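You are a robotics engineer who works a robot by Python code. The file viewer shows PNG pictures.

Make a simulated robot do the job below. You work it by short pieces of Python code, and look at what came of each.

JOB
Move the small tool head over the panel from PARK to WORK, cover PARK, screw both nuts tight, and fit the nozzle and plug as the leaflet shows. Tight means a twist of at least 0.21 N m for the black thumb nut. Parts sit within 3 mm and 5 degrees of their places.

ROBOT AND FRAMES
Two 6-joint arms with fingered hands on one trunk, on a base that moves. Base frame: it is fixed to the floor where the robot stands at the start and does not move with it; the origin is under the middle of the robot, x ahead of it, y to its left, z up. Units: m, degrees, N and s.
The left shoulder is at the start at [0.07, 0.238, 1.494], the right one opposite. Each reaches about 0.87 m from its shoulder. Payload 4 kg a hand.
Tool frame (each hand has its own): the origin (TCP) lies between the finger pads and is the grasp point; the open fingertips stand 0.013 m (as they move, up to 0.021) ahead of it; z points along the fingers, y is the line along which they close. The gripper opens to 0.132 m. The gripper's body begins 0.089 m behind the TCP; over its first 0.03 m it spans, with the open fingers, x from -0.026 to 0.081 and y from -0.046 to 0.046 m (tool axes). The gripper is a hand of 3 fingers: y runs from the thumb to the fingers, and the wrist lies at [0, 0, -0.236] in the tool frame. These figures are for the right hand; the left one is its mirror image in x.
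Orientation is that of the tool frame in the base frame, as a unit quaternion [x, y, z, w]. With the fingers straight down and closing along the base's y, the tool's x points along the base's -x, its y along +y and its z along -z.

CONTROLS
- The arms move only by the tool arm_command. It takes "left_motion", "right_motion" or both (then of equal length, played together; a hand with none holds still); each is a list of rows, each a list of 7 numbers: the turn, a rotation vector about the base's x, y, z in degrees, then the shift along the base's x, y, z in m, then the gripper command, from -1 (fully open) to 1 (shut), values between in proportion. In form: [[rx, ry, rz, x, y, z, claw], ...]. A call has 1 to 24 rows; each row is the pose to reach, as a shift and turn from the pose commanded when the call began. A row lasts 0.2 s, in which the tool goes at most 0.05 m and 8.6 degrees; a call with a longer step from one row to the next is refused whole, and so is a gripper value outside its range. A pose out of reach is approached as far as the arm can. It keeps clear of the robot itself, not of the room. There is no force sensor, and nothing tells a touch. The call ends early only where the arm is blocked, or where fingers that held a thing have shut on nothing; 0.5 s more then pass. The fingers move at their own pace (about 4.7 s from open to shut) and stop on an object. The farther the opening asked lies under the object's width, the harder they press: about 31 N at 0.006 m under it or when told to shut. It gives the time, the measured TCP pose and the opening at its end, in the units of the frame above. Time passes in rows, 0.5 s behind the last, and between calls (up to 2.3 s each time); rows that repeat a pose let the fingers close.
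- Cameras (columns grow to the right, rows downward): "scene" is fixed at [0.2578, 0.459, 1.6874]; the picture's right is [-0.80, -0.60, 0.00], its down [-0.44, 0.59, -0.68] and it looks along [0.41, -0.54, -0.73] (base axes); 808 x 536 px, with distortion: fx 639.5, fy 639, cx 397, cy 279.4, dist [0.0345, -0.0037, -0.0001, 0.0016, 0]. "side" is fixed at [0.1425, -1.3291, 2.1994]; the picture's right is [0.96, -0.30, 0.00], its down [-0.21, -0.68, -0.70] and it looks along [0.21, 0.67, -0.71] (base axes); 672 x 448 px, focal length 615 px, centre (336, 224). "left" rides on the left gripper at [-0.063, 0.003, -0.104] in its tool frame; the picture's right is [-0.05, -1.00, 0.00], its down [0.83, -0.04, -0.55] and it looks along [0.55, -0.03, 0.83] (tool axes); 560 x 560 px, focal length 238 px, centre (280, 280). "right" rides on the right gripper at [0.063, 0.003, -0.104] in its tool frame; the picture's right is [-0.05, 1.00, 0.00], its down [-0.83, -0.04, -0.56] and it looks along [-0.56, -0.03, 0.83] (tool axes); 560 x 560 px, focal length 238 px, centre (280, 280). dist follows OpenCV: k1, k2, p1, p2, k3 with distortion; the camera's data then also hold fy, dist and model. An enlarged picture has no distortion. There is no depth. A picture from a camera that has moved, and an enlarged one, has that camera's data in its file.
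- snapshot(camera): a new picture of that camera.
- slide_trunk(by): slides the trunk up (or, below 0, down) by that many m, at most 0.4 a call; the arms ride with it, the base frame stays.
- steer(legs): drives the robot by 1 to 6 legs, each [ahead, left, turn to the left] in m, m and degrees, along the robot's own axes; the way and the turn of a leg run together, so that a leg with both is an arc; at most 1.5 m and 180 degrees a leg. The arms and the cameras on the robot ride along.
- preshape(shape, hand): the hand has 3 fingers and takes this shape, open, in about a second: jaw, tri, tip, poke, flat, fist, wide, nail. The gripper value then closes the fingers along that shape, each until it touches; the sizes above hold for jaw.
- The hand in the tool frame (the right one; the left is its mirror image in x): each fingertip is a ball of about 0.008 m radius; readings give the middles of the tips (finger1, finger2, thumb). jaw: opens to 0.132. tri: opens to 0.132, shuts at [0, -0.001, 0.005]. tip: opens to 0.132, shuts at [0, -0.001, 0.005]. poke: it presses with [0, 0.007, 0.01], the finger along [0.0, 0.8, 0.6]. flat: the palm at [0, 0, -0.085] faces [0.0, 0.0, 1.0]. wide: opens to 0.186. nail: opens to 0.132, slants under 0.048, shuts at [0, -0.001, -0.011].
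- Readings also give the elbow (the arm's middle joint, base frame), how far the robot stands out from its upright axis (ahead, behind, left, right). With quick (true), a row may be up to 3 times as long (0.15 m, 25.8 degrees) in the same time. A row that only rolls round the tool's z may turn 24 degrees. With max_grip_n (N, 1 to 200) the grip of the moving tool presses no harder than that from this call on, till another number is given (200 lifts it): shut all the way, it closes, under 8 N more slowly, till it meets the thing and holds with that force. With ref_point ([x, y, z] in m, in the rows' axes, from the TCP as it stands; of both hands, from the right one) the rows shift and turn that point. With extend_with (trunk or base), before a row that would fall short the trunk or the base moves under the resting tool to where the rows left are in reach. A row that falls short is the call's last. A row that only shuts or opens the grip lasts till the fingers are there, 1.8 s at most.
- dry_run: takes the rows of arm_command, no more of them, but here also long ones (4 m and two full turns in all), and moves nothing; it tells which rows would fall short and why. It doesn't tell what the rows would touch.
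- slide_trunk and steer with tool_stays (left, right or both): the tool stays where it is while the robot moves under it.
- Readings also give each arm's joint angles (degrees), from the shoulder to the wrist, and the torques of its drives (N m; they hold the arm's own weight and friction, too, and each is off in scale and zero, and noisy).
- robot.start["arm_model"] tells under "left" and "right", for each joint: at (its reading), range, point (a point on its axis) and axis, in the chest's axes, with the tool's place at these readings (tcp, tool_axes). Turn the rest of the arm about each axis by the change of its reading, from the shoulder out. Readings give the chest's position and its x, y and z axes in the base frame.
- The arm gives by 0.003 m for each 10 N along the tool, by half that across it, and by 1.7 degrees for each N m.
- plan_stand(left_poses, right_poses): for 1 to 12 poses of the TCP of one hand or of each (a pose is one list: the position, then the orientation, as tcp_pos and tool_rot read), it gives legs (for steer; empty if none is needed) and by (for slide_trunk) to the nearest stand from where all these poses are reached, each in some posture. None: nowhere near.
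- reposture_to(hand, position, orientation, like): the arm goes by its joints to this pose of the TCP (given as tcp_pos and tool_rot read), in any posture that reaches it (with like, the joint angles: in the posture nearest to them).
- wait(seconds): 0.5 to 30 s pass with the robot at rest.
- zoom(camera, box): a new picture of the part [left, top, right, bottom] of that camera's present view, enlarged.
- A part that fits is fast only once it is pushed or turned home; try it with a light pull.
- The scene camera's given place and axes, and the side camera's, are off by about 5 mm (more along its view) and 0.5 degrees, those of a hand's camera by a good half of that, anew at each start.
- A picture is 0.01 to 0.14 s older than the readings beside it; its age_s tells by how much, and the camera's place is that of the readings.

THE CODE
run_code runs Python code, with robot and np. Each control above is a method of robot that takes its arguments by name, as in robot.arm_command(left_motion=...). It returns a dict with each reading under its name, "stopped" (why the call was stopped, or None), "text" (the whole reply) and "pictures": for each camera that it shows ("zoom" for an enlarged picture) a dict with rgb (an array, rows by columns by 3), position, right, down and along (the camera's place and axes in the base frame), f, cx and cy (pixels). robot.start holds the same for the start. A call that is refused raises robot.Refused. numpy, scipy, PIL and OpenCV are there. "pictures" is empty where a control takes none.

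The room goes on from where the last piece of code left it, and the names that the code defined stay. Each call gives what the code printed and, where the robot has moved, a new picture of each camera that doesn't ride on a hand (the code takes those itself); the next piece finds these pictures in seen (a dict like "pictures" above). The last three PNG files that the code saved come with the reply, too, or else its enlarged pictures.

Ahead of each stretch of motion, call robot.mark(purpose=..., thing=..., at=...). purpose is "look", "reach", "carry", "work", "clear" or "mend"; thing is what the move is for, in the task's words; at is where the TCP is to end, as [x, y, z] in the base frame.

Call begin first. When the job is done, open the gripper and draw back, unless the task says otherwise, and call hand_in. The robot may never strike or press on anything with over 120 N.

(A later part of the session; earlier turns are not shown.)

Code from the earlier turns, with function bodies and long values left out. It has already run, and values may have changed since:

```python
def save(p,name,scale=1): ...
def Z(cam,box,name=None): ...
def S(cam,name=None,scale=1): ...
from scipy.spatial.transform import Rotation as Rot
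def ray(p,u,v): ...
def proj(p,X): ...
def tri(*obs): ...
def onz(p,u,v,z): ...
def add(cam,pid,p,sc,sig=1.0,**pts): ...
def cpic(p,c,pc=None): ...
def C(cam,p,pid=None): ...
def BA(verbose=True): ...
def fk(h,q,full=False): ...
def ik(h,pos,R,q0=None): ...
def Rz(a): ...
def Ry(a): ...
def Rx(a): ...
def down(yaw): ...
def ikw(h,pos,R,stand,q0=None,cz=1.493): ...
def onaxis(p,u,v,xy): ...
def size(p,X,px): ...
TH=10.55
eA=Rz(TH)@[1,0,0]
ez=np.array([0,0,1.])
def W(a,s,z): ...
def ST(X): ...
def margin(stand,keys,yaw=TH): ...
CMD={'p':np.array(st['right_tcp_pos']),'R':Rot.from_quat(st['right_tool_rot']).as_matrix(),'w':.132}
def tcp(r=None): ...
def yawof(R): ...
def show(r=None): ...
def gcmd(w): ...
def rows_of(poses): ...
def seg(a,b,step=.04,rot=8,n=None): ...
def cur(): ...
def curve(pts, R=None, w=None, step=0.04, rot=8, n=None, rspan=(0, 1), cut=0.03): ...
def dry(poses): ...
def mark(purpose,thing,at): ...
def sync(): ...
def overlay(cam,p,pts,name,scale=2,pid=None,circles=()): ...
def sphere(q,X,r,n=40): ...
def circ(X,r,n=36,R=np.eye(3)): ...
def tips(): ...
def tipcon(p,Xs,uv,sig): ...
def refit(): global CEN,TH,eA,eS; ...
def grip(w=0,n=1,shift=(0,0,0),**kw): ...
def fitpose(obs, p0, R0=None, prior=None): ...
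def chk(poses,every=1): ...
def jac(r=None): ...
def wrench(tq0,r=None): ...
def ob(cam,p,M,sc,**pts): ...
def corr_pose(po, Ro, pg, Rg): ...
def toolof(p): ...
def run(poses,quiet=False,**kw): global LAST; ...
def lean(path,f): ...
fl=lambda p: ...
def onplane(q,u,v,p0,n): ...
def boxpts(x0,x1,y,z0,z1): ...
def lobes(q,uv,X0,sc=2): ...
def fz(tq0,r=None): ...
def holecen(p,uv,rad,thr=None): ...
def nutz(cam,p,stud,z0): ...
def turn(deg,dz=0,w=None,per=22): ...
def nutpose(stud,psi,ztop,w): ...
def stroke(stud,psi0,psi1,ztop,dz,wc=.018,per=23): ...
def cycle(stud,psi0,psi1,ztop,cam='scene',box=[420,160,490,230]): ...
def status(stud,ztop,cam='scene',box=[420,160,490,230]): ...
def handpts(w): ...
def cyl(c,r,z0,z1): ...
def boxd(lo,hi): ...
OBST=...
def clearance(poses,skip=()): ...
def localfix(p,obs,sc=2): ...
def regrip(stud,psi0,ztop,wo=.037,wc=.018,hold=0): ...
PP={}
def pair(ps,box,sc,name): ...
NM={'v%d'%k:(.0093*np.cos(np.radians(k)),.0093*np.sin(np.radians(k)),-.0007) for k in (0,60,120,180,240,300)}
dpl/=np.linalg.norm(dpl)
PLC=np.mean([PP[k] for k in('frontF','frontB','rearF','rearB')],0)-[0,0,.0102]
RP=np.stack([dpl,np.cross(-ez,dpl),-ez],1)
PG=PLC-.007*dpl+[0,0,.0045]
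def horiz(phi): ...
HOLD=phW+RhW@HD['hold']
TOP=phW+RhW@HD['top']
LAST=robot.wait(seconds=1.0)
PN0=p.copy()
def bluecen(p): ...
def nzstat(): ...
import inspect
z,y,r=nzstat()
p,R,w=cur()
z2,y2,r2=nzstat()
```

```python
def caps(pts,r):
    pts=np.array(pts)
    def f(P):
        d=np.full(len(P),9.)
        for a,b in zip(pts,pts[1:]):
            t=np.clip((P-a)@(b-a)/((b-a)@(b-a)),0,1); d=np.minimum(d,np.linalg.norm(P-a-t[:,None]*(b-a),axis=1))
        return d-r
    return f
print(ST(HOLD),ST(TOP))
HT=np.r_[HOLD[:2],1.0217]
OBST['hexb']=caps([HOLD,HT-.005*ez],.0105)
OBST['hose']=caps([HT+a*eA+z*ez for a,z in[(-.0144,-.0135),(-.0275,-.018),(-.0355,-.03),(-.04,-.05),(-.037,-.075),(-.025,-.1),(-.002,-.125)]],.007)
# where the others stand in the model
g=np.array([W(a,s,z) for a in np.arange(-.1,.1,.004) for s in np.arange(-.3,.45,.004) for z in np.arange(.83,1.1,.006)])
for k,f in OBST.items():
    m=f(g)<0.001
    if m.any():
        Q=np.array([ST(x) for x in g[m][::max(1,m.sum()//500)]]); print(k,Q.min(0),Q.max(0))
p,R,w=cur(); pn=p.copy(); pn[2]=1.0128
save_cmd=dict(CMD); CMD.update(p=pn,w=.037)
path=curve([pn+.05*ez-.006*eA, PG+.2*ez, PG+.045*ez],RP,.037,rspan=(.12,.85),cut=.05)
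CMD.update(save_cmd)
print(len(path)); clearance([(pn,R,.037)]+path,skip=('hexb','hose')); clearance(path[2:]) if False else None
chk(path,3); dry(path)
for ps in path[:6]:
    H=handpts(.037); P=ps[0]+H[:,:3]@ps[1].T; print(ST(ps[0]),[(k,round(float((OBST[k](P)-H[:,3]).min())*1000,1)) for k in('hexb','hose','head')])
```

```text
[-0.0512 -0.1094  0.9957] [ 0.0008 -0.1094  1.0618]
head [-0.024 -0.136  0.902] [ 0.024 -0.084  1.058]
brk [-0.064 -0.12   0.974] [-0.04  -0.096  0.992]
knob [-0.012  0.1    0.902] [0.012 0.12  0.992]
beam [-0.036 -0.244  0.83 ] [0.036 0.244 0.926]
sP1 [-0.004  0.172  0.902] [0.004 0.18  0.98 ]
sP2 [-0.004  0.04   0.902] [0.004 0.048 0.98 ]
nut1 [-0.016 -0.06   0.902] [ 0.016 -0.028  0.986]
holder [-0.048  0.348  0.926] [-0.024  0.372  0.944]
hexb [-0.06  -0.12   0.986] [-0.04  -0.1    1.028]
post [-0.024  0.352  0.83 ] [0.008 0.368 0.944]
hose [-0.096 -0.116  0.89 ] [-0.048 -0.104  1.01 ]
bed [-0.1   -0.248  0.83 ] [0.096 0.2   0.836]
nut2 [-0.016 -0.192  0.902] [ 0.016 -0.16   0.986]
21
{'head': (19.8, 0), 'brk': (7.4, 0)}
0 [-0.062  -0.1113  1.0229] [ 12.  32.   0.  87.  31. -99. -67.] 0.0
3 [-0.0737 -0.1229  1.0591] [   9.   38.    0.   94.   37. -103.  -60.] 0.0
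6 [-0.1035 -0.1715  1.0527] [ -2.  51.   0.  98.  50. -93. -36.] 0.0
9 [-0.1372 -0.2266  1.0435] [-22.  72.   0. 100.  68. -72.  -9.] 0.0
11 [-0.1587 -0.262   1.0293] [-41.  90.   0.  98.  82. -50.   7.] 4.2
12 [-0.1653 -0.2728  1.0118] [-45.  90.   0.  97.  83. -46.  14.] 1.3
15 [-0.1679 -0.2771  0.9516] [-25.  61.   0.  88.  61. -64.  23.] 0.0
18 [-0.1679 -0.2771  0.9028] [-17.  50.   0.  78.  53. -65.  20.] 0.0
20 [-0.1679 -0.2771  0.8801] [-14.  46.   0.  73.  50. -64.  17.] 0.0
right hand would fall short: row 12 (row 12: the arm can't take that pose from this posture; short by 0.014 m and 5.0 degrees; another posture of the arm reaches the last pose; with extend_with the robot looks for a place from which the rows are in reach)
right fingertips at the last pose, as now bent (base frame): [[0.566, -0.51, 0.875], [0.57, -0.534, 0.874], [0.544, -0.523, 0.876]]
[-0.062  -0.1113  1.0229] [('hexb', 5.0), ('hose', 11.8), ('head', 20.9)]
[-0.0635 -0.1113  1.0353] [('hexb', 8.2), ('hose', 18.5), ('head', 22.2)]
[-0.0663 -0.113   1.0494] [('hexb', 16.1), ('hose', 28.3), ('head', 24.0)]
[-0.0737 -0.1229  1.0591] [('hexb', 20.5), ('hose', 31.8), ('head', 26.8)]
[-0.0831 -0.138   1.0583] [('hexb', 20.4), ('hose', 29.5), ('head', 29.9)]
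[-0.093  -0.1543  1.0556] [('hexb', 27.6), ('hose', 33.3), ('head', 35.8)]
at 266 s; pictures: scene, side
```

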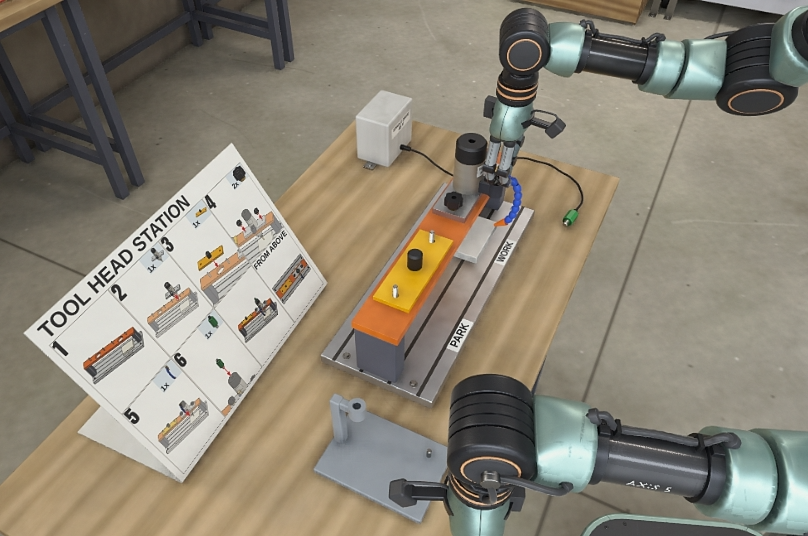

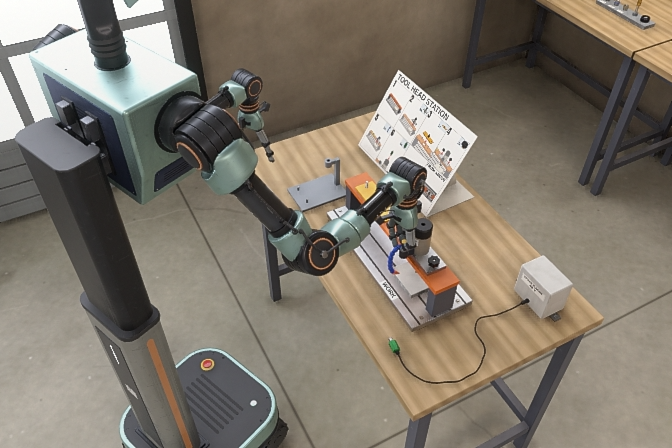

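```python
CMD.update(p=pn,w=.037)
path=curve([pn+.04*ez-.006*eA, W(-.125,-.16,1.02), PG+.085*ez, PG+.045*ez],RP,.037,rspan=(.12,.85),cut=.035)
clearance(path)
CMD.update(save_cmd)
print(len(path)); chk(path,2); dry(path)
for ps in path[:8]:
    H=handpts(.037); P=ps[0]+H[:,:3]@ps[1].T; print(ST(ps[0]),[(k,round(float((OBST[k](P)-H[:,3]).min())*1000,1)) for k in('hexb','hose','head')])
```

```text
{'brk': (8.9, 0), 'hexb': (5.0, 0), 'hose': (9.7, 0)}
21
0 [-0.0621 -0.1113  1.0211] [ 12.  32.   0.  87.  31. -99. -67.] 0.0
2 [-0.0669 -0.1125  1.0425] [  11.   34.    0.   91.   33. -102.  -65.] 0.0
4 [-0.087  -0.1282  1.0414] [   6.   39.    0.   95.   38. -100.  -53.] 0.0
6 [-0.1094 -0.1477  1.0281] [ -1.  44.   0.  98.  43. -95. -37.] 0.0
8 [-0.1278 -0.1716  1.0098] [ -8.  49.   0.  98.  47. -88. -21.] 0.0
10 [-0.139  -0.1982  0.9874] [-12.  52.   0.  95.  50. -81.  -8.] 0.0
12 [-0.1487 -0.2247  0.9648] [-16.  53.   0.  92.  53. -75.   5.] 0.0
14 [-0.1579 -0.2498  0.9434] [-18.  54.   0.  87.  54. -70.  16.] 0.0
16 [-0.1656 -0.2709  0.9228] [-19.  53.   0.  83.  55. -66.  24.] 0.0
18 [-0.1679 -0.2771  0.8987] [-17.  49.   0.  77.  53. -65.  19.] 0.0
20 [-0.1679 -0.2771  0.8801] [-14.  46.   0.  73.  50. -64.  17.] 0.0
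every row is in reach
right fingertips at the last pose, as now bent (base frame): [[0.566, -0.51, 0.875], [0.57, -0.534, 0.874], [0.544, -0.523, 0.876]]
[-0.0621 -0.1113  1.0211] [('hexb', 5.0), ('hose', 11.1), ('head', 20.9)]
[-0.0636 -0.1113  1.0312] [('hexb', 6.5), ('hose', 16.1), ('head', 22.3)]
[-0.0669 -0.1125  1.0425] [('hexb', 11.5), ('hose', 23.0), ('head', 24.8)]
[-0.0764 -0.1194  1.0466] [('hexb', 11.6), ('hose', 20.9), ('head', 30.3)]
[-0.087  -0.1282  1.0414] [('hexb', 8.2), ('hose', 13.0), ('head', 35.0)]
[-0.0982 -0.1375  1.0351] [('hexb', 11.9), ('hose', 10.0), ('head', 38.5)]
[-0.1094 -0.1477  1.0281] [('hexb', 18.3), ('hose', 13.2), ('head', 42.5)]
[-0.1195 -0.1591  1.0196] [('hexb', 25.6), ('hose', 19.8), ('head', 48.6)]
at 266 s; pictures: scene, side
```

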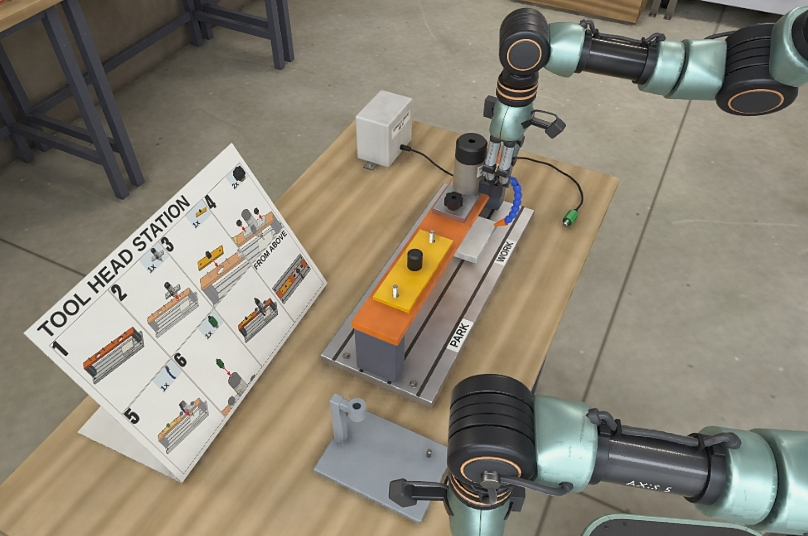

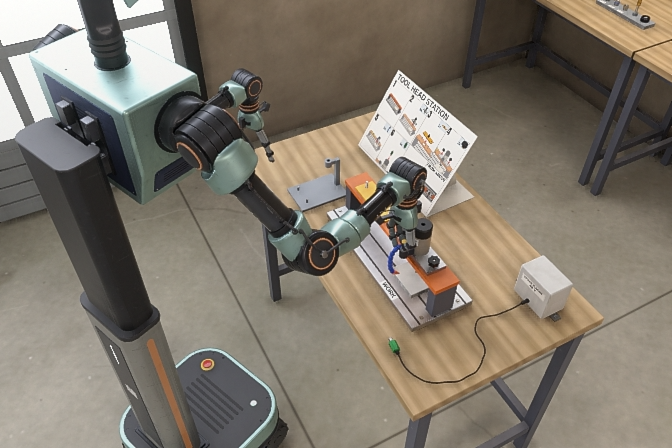

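```python
mark('clear','nozzle',pn)
p,R,w=cur()
run([(pn,R,w),(pn,R,.037)])
r=Z('right',[180,190,380,390],'a.png'); z=Z('scene',[460,140,545,235],'b.png'); y=Z('side',[375,215,435,290],'c.png')
print(bluecen(z),bluecen(y))
Xs=[HT+Rz(TH)@np.array(v) for v in NM.values()]
overlay('right',r,Xs,'a.png',2); overlay('scene',z,Xs,'b.png',1.5); overlay('side',y,Xs,'c.png',1.5)
```

```text
t 267.2 stop None tcp [ 0.6299 -0.3415  1.0111] ST [-0.0624 -0.1108  1.0111] yaw 7.92 err mm [-1.6  0.2 -1.7] deg [-0.37 -0.22  0.05] w 0.0378
  q [11.4, 31.5, 0.0, 85.8, 29.5, -97.9, -67.6] tq [9.59, 6.7, 0.17, 4.7, -0.01, -0.03, 0.05] tips [[0.0121, 0.0268, 0.0047], [-0.012, 0.0268, 0.0048], [0.0, -0.0267, 0.0043]]
[474.19 336.08] [259.97 257.15]
at 267 s; pictures: scene, side, a.png, b.png, c.png
```

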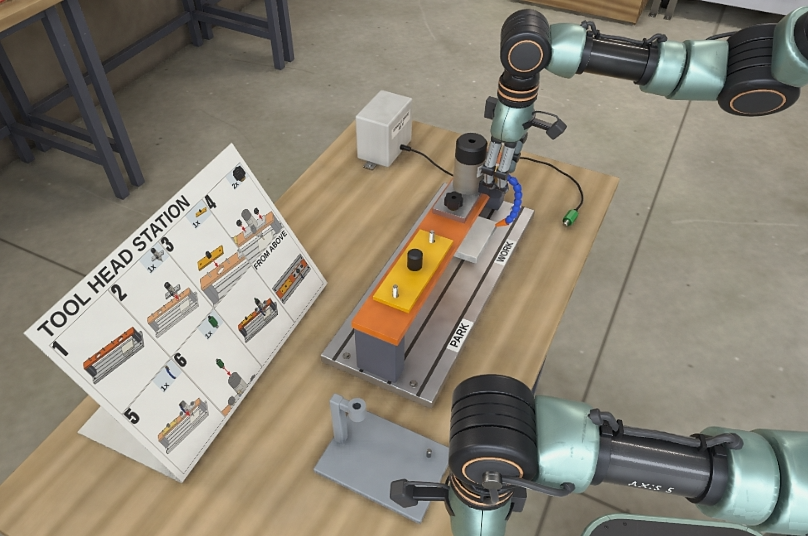

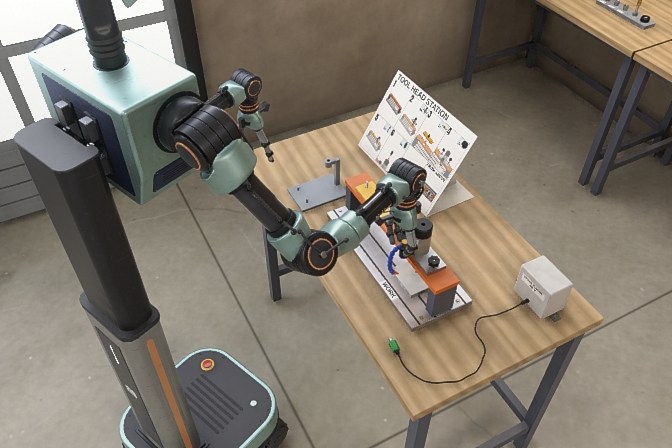

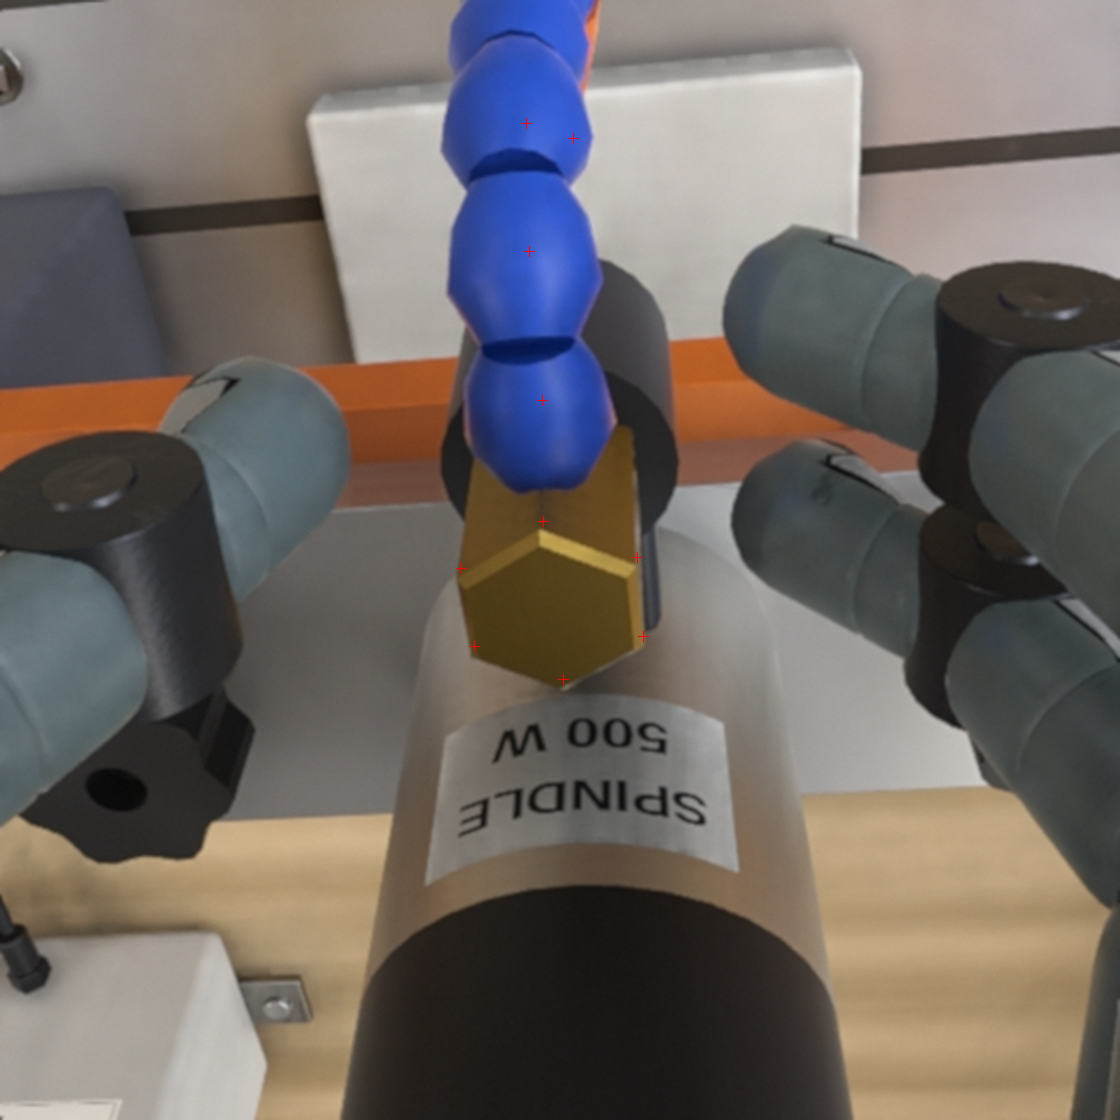

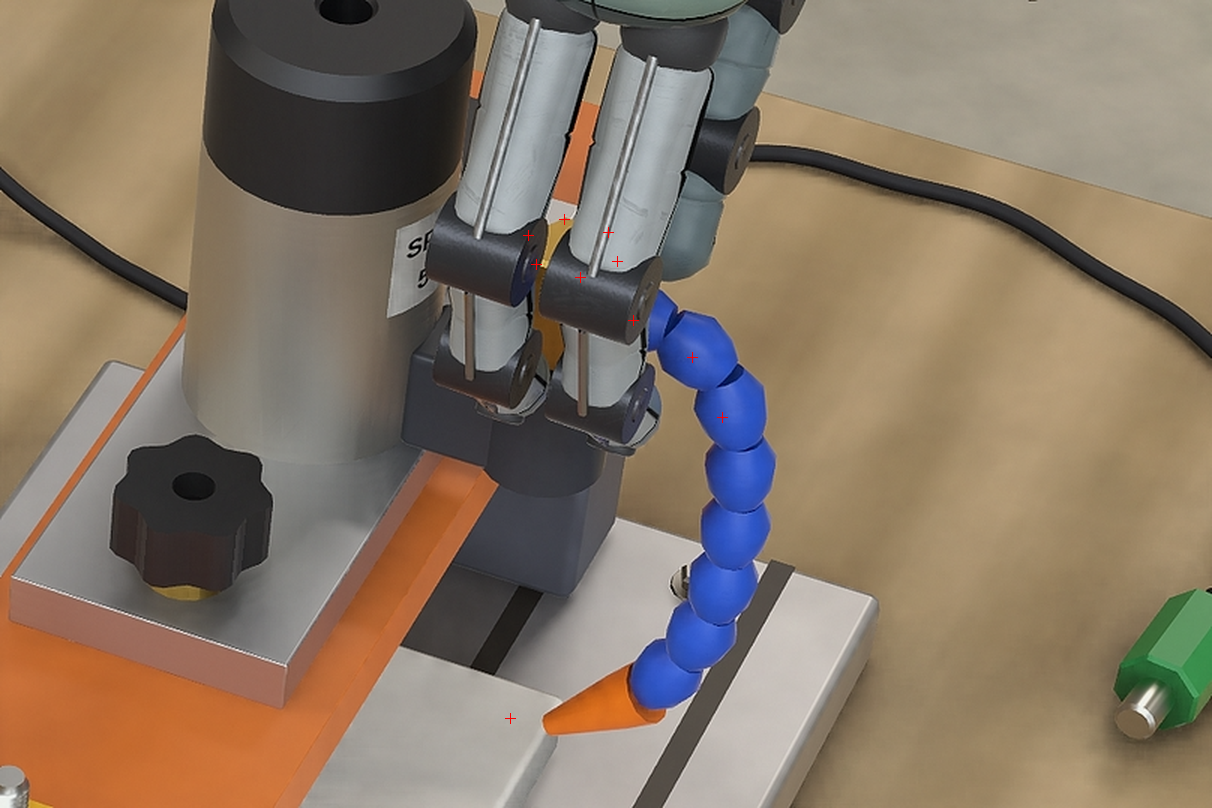

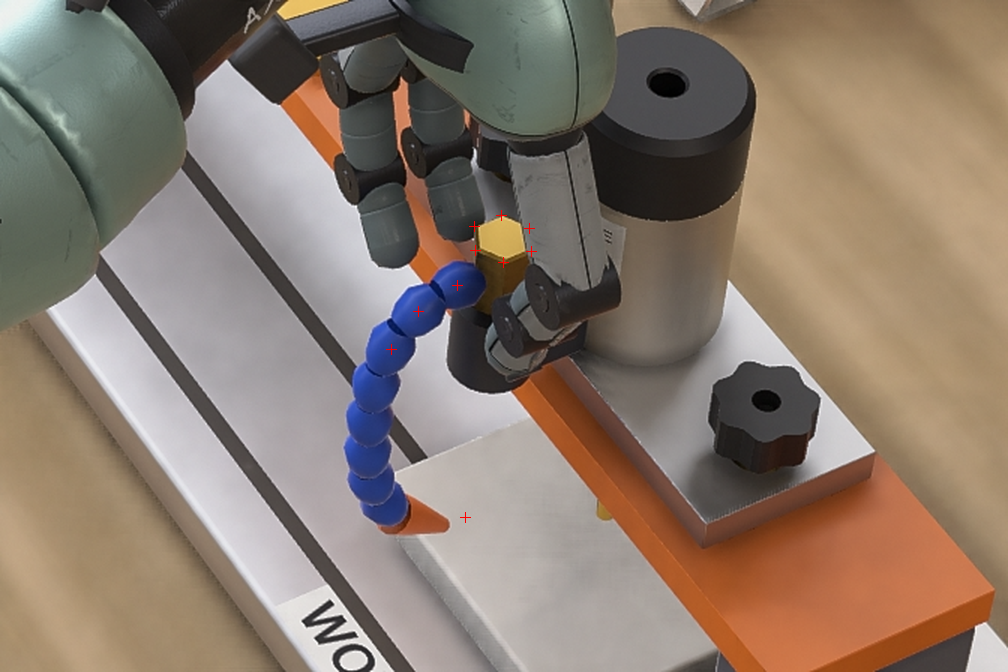

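```python
rN=Z('right',[245,245,325,325]); save(rN,'a.png',2)
yN=Z('side',[392,224,416,252]); save(yN,'c.png',1.5)
tipN=tri([(C('scene',z),546/1.5,723/1.5),(C('side',y),446/1.5,524/1.5)]); print(tipN)
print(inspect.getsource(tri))
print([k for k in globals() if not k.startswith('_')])
```

```text
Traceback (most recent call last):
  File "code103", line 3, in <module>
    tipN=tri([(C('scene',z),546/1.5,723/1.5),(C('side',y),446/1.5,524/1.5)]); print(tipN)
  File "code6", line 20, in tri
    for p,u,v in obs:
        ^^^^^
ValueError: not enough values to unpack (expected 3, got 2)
at 267 s; pictures: a.png, c.png
```

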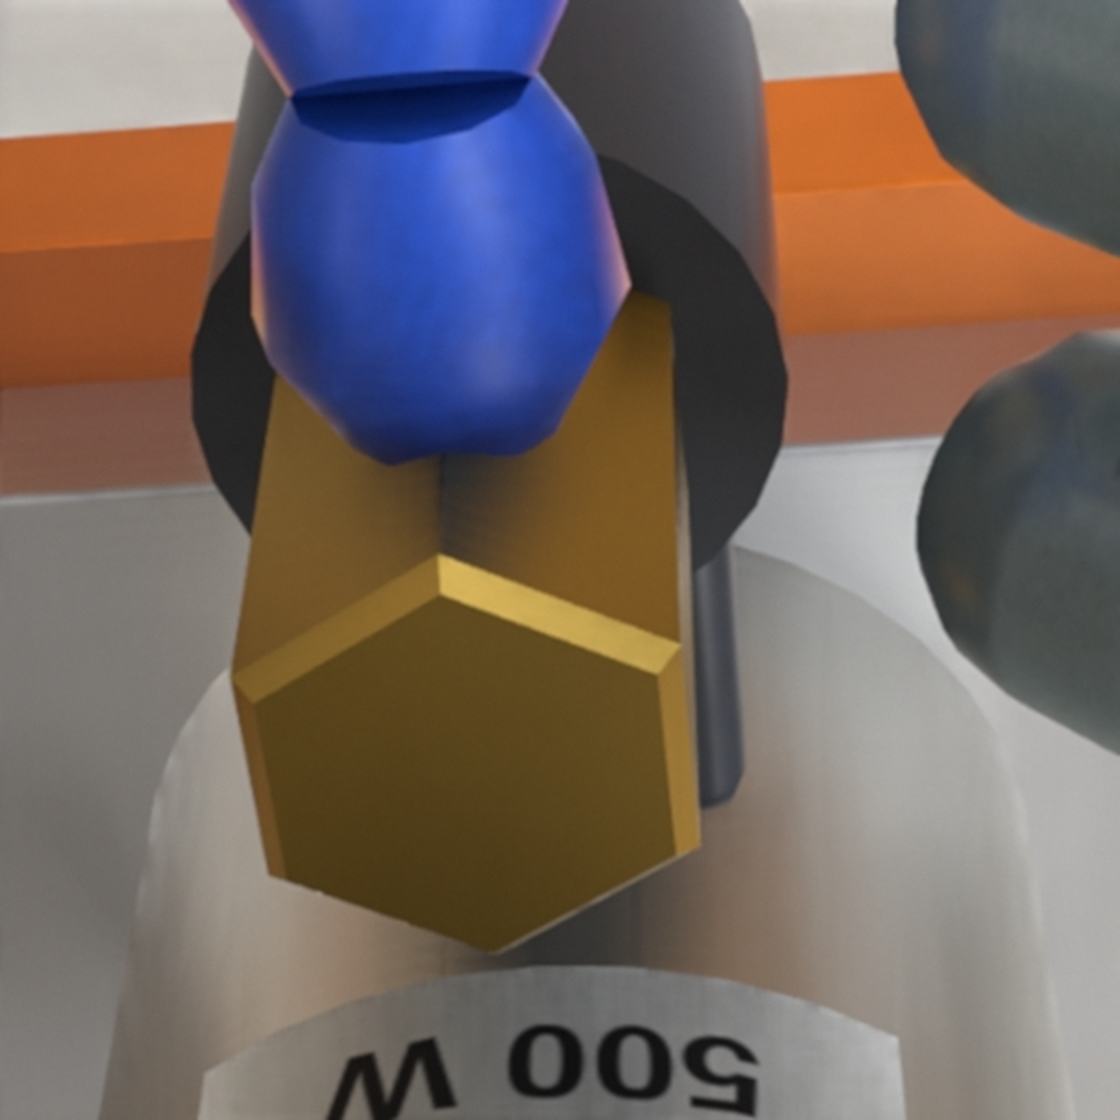

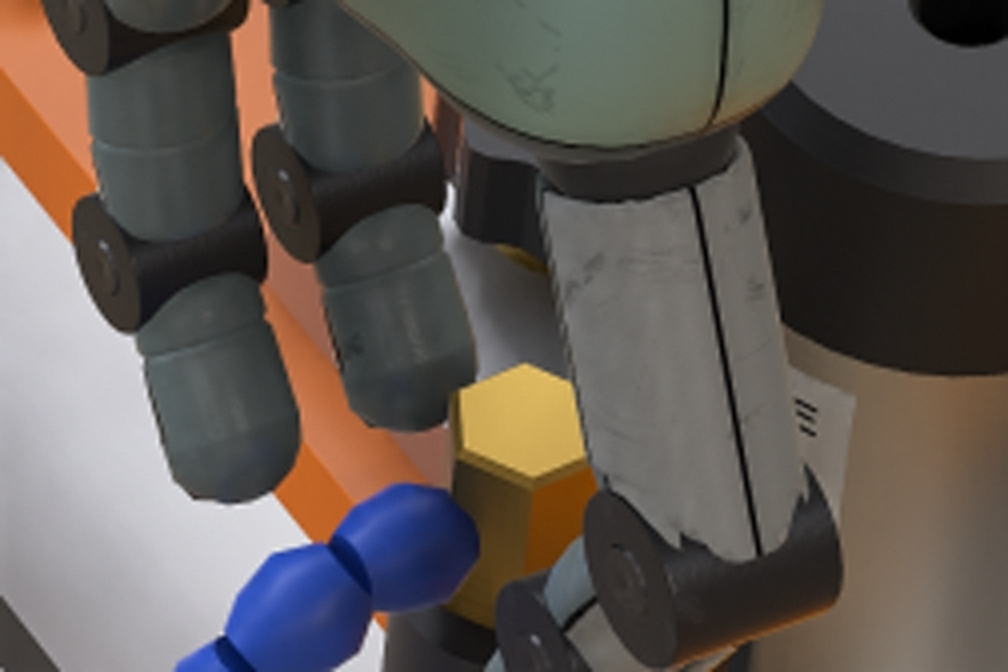

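```python
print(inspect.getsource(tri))
tipN=tri((C('scene',z),546/1.5,723/1.5),(C('side',y),446/1.5,524/1.5)); print(tipN)
NM2=dict(NM); NM2['l120']=(-.00465,.008054,-.0253)
o=ob('right',rN,NM2,2,v180=(438,553),v120=(680,646),v60=(700,846),v0=(497,953),v300=(270,875),v240=(232,680),l120=(670,303))
o+=ob('side',yN,NM2,1.5,v240=(531,487),v180=(453,453))
pz,Rn_=fitpose(o,HT)
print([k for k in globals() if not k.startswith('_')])
overlay('right',rN,[pz+Rn_@np.array(v) for v in NM2.values()],'a.png',2,circles=[circ(HOLD,.013)])
```

```text
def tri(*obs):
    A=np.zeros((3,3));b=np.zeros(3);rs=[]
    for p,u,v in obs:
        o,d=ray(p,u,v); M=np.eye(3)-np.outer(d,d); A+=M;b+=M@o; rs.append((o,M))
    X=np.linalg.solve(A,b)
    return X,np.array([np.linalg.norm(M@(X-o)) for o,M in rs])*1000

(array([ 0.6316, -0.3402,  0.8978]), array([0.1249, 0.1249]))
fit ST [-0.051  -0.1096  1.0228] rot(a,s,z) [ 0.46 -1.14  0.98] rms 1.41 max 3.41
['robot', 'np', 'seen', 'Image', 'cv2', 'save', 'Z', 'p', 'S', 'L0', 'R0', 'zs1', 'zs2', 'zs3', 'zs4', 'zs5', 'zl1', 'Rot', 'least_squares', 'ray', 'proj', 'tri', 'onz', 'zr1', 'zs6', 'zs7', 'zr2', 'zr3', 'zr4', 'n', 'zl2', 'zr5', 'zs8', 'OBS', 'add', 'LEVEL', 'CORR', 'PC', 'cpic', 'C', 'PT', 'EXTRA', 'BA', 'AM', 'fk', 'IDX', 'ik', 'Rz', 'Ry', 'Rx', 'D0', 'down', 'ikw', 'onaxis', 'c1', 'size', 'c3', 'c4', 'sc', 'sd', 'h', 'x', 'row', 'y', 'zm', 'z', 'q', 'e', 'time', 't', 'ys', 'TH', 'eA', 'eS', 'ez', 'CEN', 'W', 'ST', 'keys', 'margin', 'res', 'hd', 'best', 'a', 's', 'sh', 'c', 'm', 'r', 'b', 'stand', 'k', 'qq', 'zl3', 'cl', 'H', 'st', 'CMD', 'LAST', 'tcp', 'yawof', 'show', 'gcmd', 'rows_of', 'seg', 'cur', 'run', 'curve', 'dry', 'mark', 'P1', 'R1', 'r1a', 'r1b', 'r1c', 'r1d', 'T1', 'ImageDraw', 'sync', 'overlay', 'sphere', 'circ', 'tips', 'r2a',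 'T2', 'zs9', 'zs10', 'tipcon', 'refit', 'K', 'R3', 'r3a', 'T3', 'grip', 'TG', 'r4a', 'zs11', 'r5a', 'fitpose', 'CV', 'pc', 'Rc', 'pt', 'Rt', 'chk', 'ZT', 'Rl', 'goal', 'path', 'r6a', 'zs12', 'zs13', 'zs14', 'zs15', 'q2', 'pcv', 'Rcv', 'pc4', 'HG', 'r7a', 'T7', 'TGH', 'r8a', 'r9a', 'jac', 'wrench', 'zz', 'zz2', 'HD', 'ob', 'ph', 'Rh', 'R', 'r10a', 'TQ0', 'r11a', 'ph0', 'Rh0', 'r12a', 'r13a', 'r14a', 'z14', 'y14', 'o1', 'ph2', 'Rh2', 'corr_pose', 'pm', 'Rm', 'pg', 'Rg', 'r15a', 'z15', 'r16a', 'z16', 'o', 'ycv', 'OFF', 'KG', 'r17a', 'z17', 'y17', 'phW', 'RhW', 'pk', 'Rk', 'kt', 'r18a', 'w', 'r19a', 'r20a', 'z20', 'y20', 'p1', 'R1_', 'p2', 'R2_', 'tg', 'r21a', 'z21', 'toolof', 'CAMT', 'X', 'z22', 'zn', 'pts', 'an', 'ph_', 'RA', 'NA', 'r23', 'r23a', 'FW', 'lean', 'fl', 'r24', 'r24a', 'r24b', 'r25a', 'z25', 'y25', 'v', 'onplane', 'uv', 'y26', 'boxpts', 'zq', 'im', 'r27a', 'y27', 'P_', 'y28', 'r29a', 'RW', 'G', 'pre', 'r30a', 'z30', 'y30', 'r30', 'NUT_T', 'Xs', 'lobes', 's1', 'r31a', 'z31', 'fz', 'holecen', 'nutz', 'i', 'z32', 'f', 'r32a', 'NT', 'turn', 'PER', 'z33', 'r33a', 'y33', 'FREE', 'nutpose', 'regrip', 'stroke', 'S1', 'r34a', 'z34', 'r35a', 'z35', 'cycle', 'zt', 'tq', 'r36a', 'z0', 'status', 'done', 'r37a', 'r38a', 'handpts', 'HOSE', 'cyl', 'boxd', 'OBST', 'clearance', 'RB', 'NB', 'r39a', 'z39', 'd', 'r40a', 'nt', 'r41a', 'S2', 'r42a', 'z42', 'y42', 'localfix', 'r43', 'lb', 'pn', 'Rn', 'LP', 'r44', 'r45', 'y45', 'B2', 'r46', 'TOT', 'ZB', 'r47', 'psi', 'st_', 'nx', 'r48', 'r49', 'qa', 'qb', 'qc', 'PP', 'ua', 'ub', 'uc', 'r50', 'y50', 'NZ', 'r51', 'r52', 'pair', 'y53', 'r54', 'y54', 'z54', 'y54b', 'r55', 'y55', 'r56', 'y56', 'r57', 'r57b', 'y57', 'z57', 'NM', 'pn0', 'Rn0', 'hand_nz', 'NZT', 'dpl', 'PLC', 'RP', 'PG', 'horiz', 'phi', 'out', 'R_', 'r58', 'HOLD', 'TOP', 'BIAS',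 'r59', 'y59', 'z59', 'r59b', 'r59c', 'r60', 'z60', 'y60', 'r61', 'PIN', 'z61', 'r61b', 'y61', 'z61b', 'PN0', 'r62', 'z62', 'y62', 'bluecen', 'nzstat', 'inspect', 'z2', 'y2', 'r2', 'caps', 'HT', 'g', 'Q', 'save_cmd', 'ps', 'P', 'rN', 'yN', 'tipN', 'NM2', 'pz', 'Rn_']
at 267 s; pictures: a.png
```

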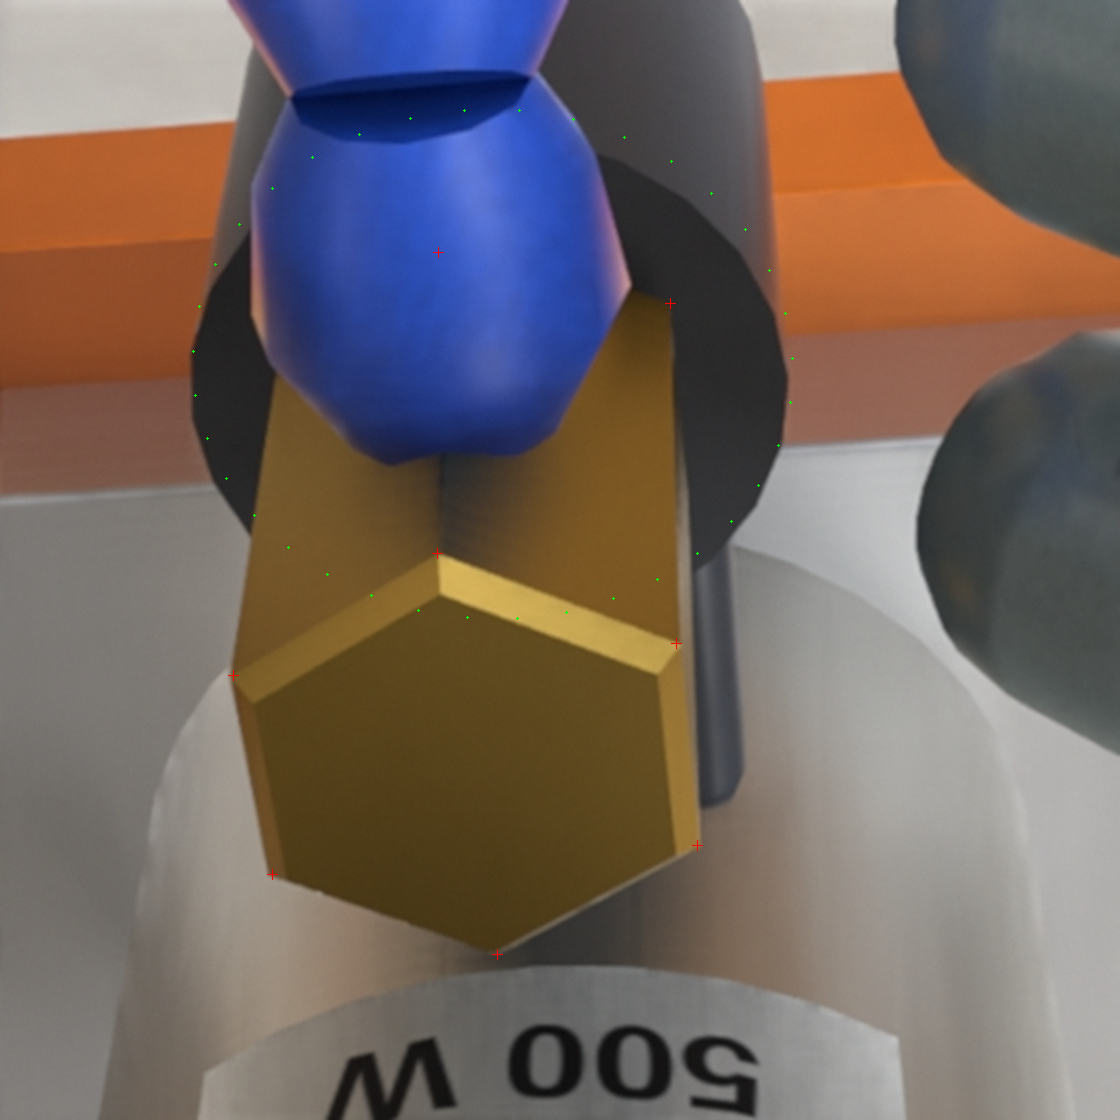

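```python
path=curve([pn+.042*ez-.006*eA, W(-.125,-.16,1.025), PG+.085*ez, PG+.04*ez],RP,.037,rspan=(.12,.85),cut=.035)
mark('reach','plug',PG)
run(path)
r70=Z('right',[180,170,380,370]); print(ST(toolof(r70)[0]))
overlay('right',r70,list(PP.values()),'a.png',2)
z70=Z('scene',[460,150,535,232]); save(z70,'b.png',1.5); y70=Z('side',[380,222,430,282]); save(y70,'c.png',1.5)
```

```text
t 271.7 stop None tcp [ 0.5555 -0.5233  0.8736] ST [-0.1687 -0.276   0.8736] yaw -86.84 err mm [-1.   0.9 -1.5] deg [0.15 0.49 0.3 ] w 0.0383
  q [-13.4, 44.8, 0.0, 71.8, 49.8, -64.5, 15.4] tq [3.5, 10.32, 0.06, 3.16, -0.02, -0.01, 0.11] tips [[0.0121, 0.0268, 0.0047], [-0.012, 0.0268, 0.0048], [0.0, -0.0267, 0.0043]]
[-0.166  -0.2774  0.8731]
at 272 s; pictures: scene, side, a.png, b.png, c.png
```

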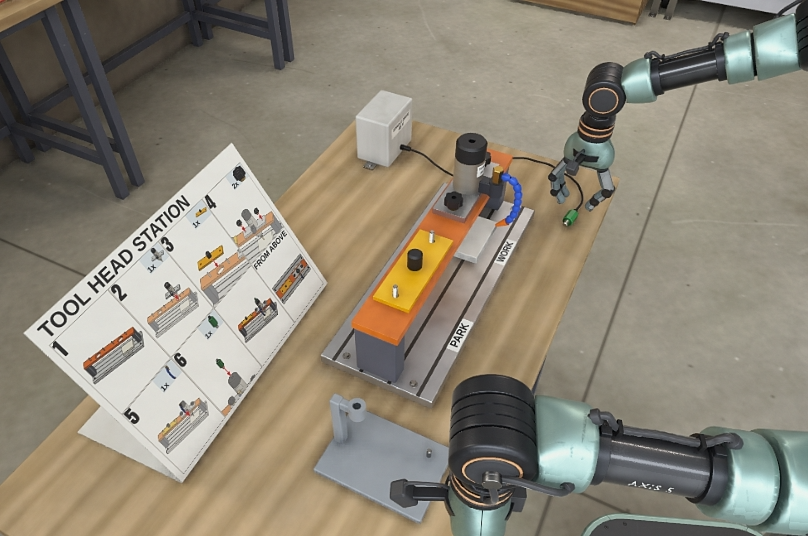

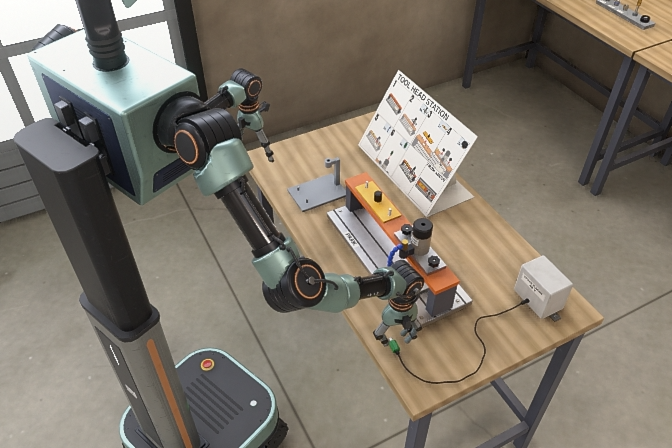

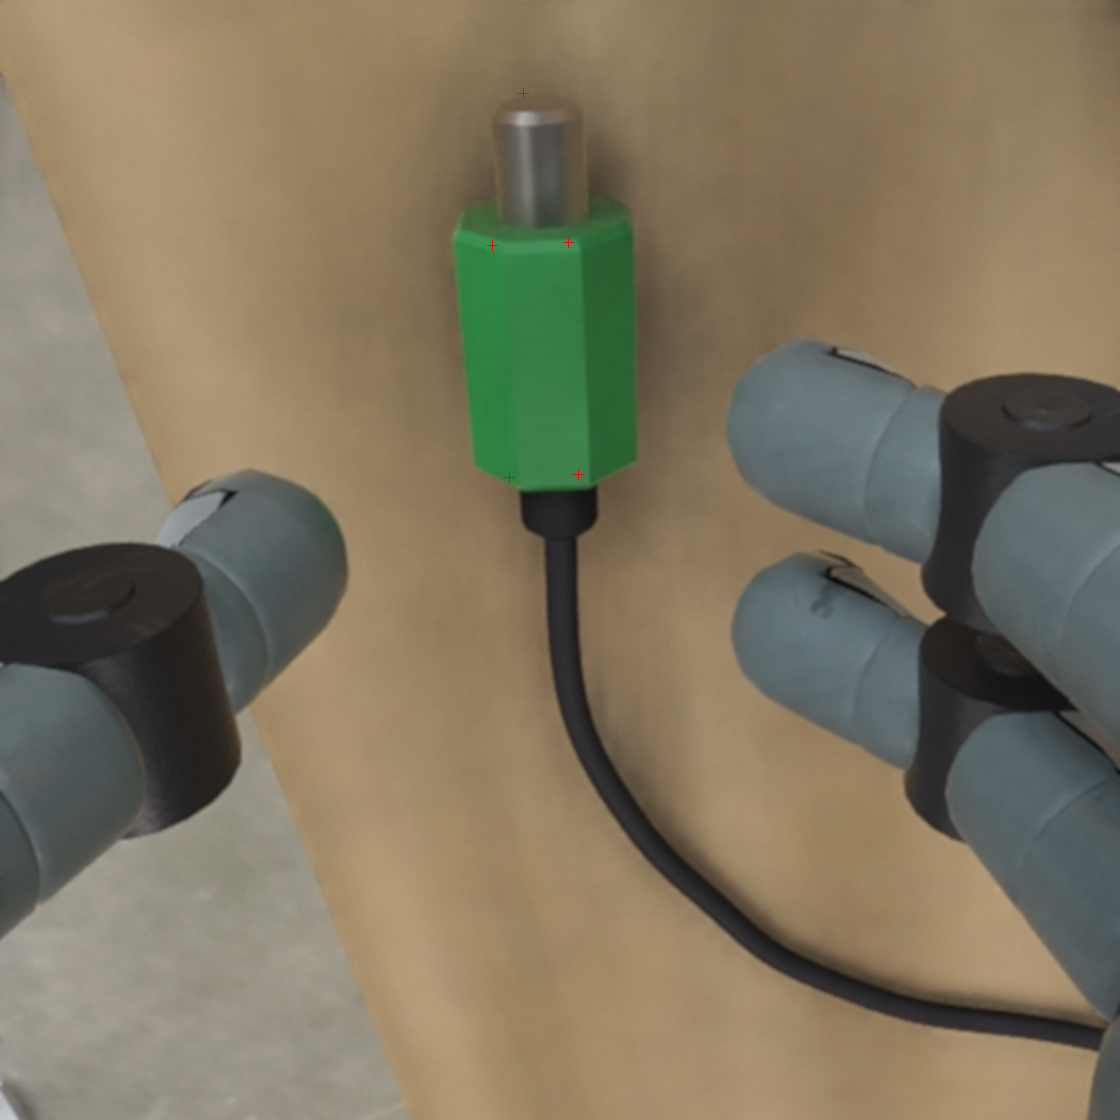

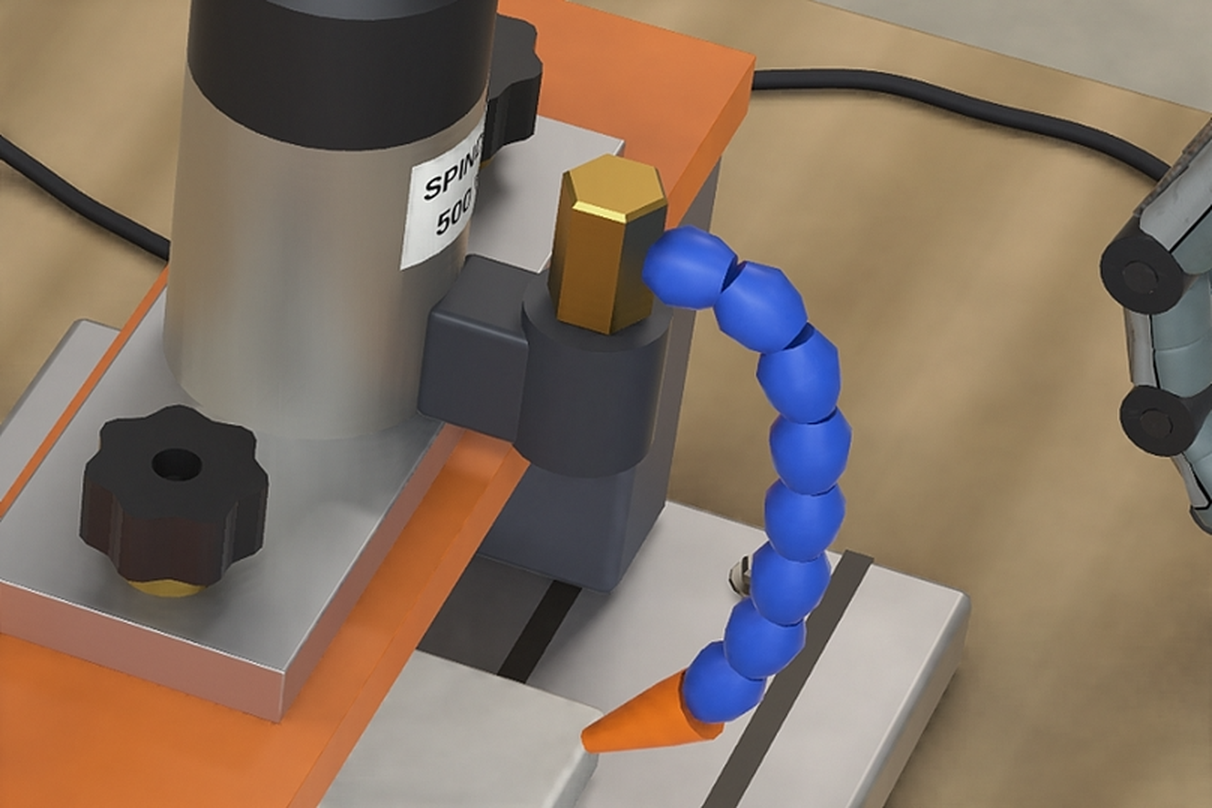

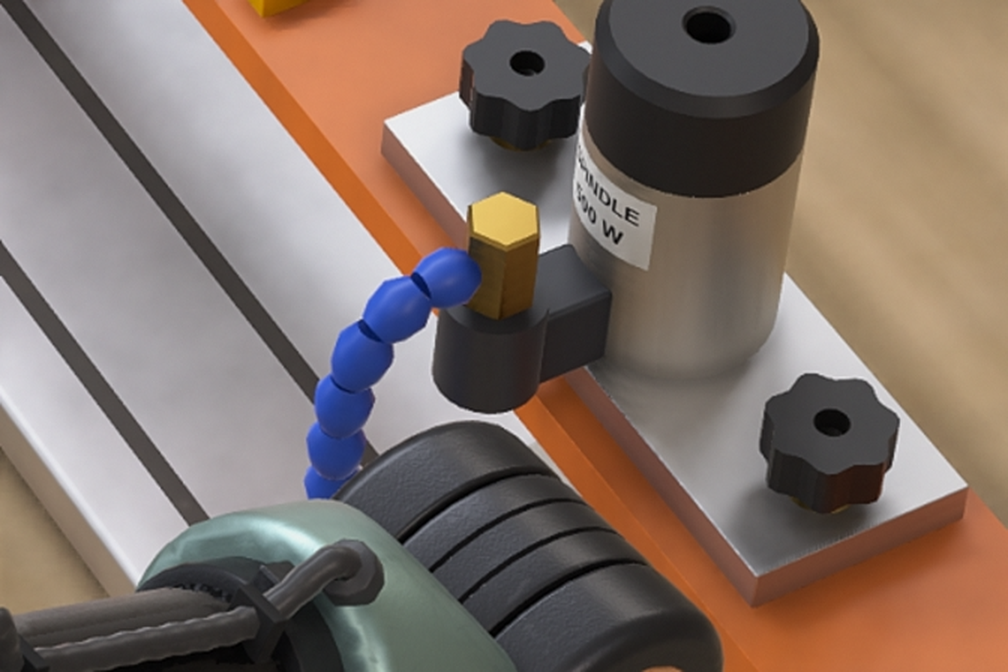

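```python
e_=.01*np.tan(np.pi/8); hl=.0138
PM={'fL':(hl,-e_,-.01),'fR':(hl,e_,-.01),'rL':(-hl,-e_,-.01),'rR':(-hl,e_,-.01),'fLs':(hl,-.01,-e_),'fRs':(hl,.01,-e_),'rLs':(-hl,-.01,-e_),'rRs':(-hl,.01,-e_),'tip':(.0268,0,0)}
o=ob('right',r70,PM,2,fL=(508,253),fR=(581,250),rL=(522,489),rR=(591,485),fLs=(453,238),fRs=(634,226),rLs=(475,466),rRs=(638,459))
pp,Rp=fitpose(o,PLC,RP,prior=.3)
pt,Rt=toolof(r70); print('in tool',(Rt.T@(pp-pt)*1000).round(1),np.degrees(Rot.from_matrix(Rt.T@Rp).as_rotvec()).round(1))
r71=Z('right',[230,180,325,275]); save(r71,'a.png',2); print(ST(toolof(r71)[0]),ST(CMD['p']))
z71=Z('scene',[535,160,625,235]); y71=Z('side',[365,310,425,365])
T=[pt+Rt@np.array(t) for t in LAST['right_fingertips']]
overlay('scene',z71,T+list(PP.values()),'b.png',1.5); overlay('side',y71,T+list(PP.values()),'c.png',1.5)
```

```text
fit ST [-0.1656 -0.2705  0.833 ] rot(a,s,z) [-135.35 -118.64    0.19] rms 0.9 max 2.14
in tool [ 6.8 -0.3 40.2] [-0.2 -0.2  0.1]
[-0.166  -0.2774  0.8731] [-0.1679 -0.2771  0.8751]
at 272 s; pictures: a.png, b.png, c.png
```

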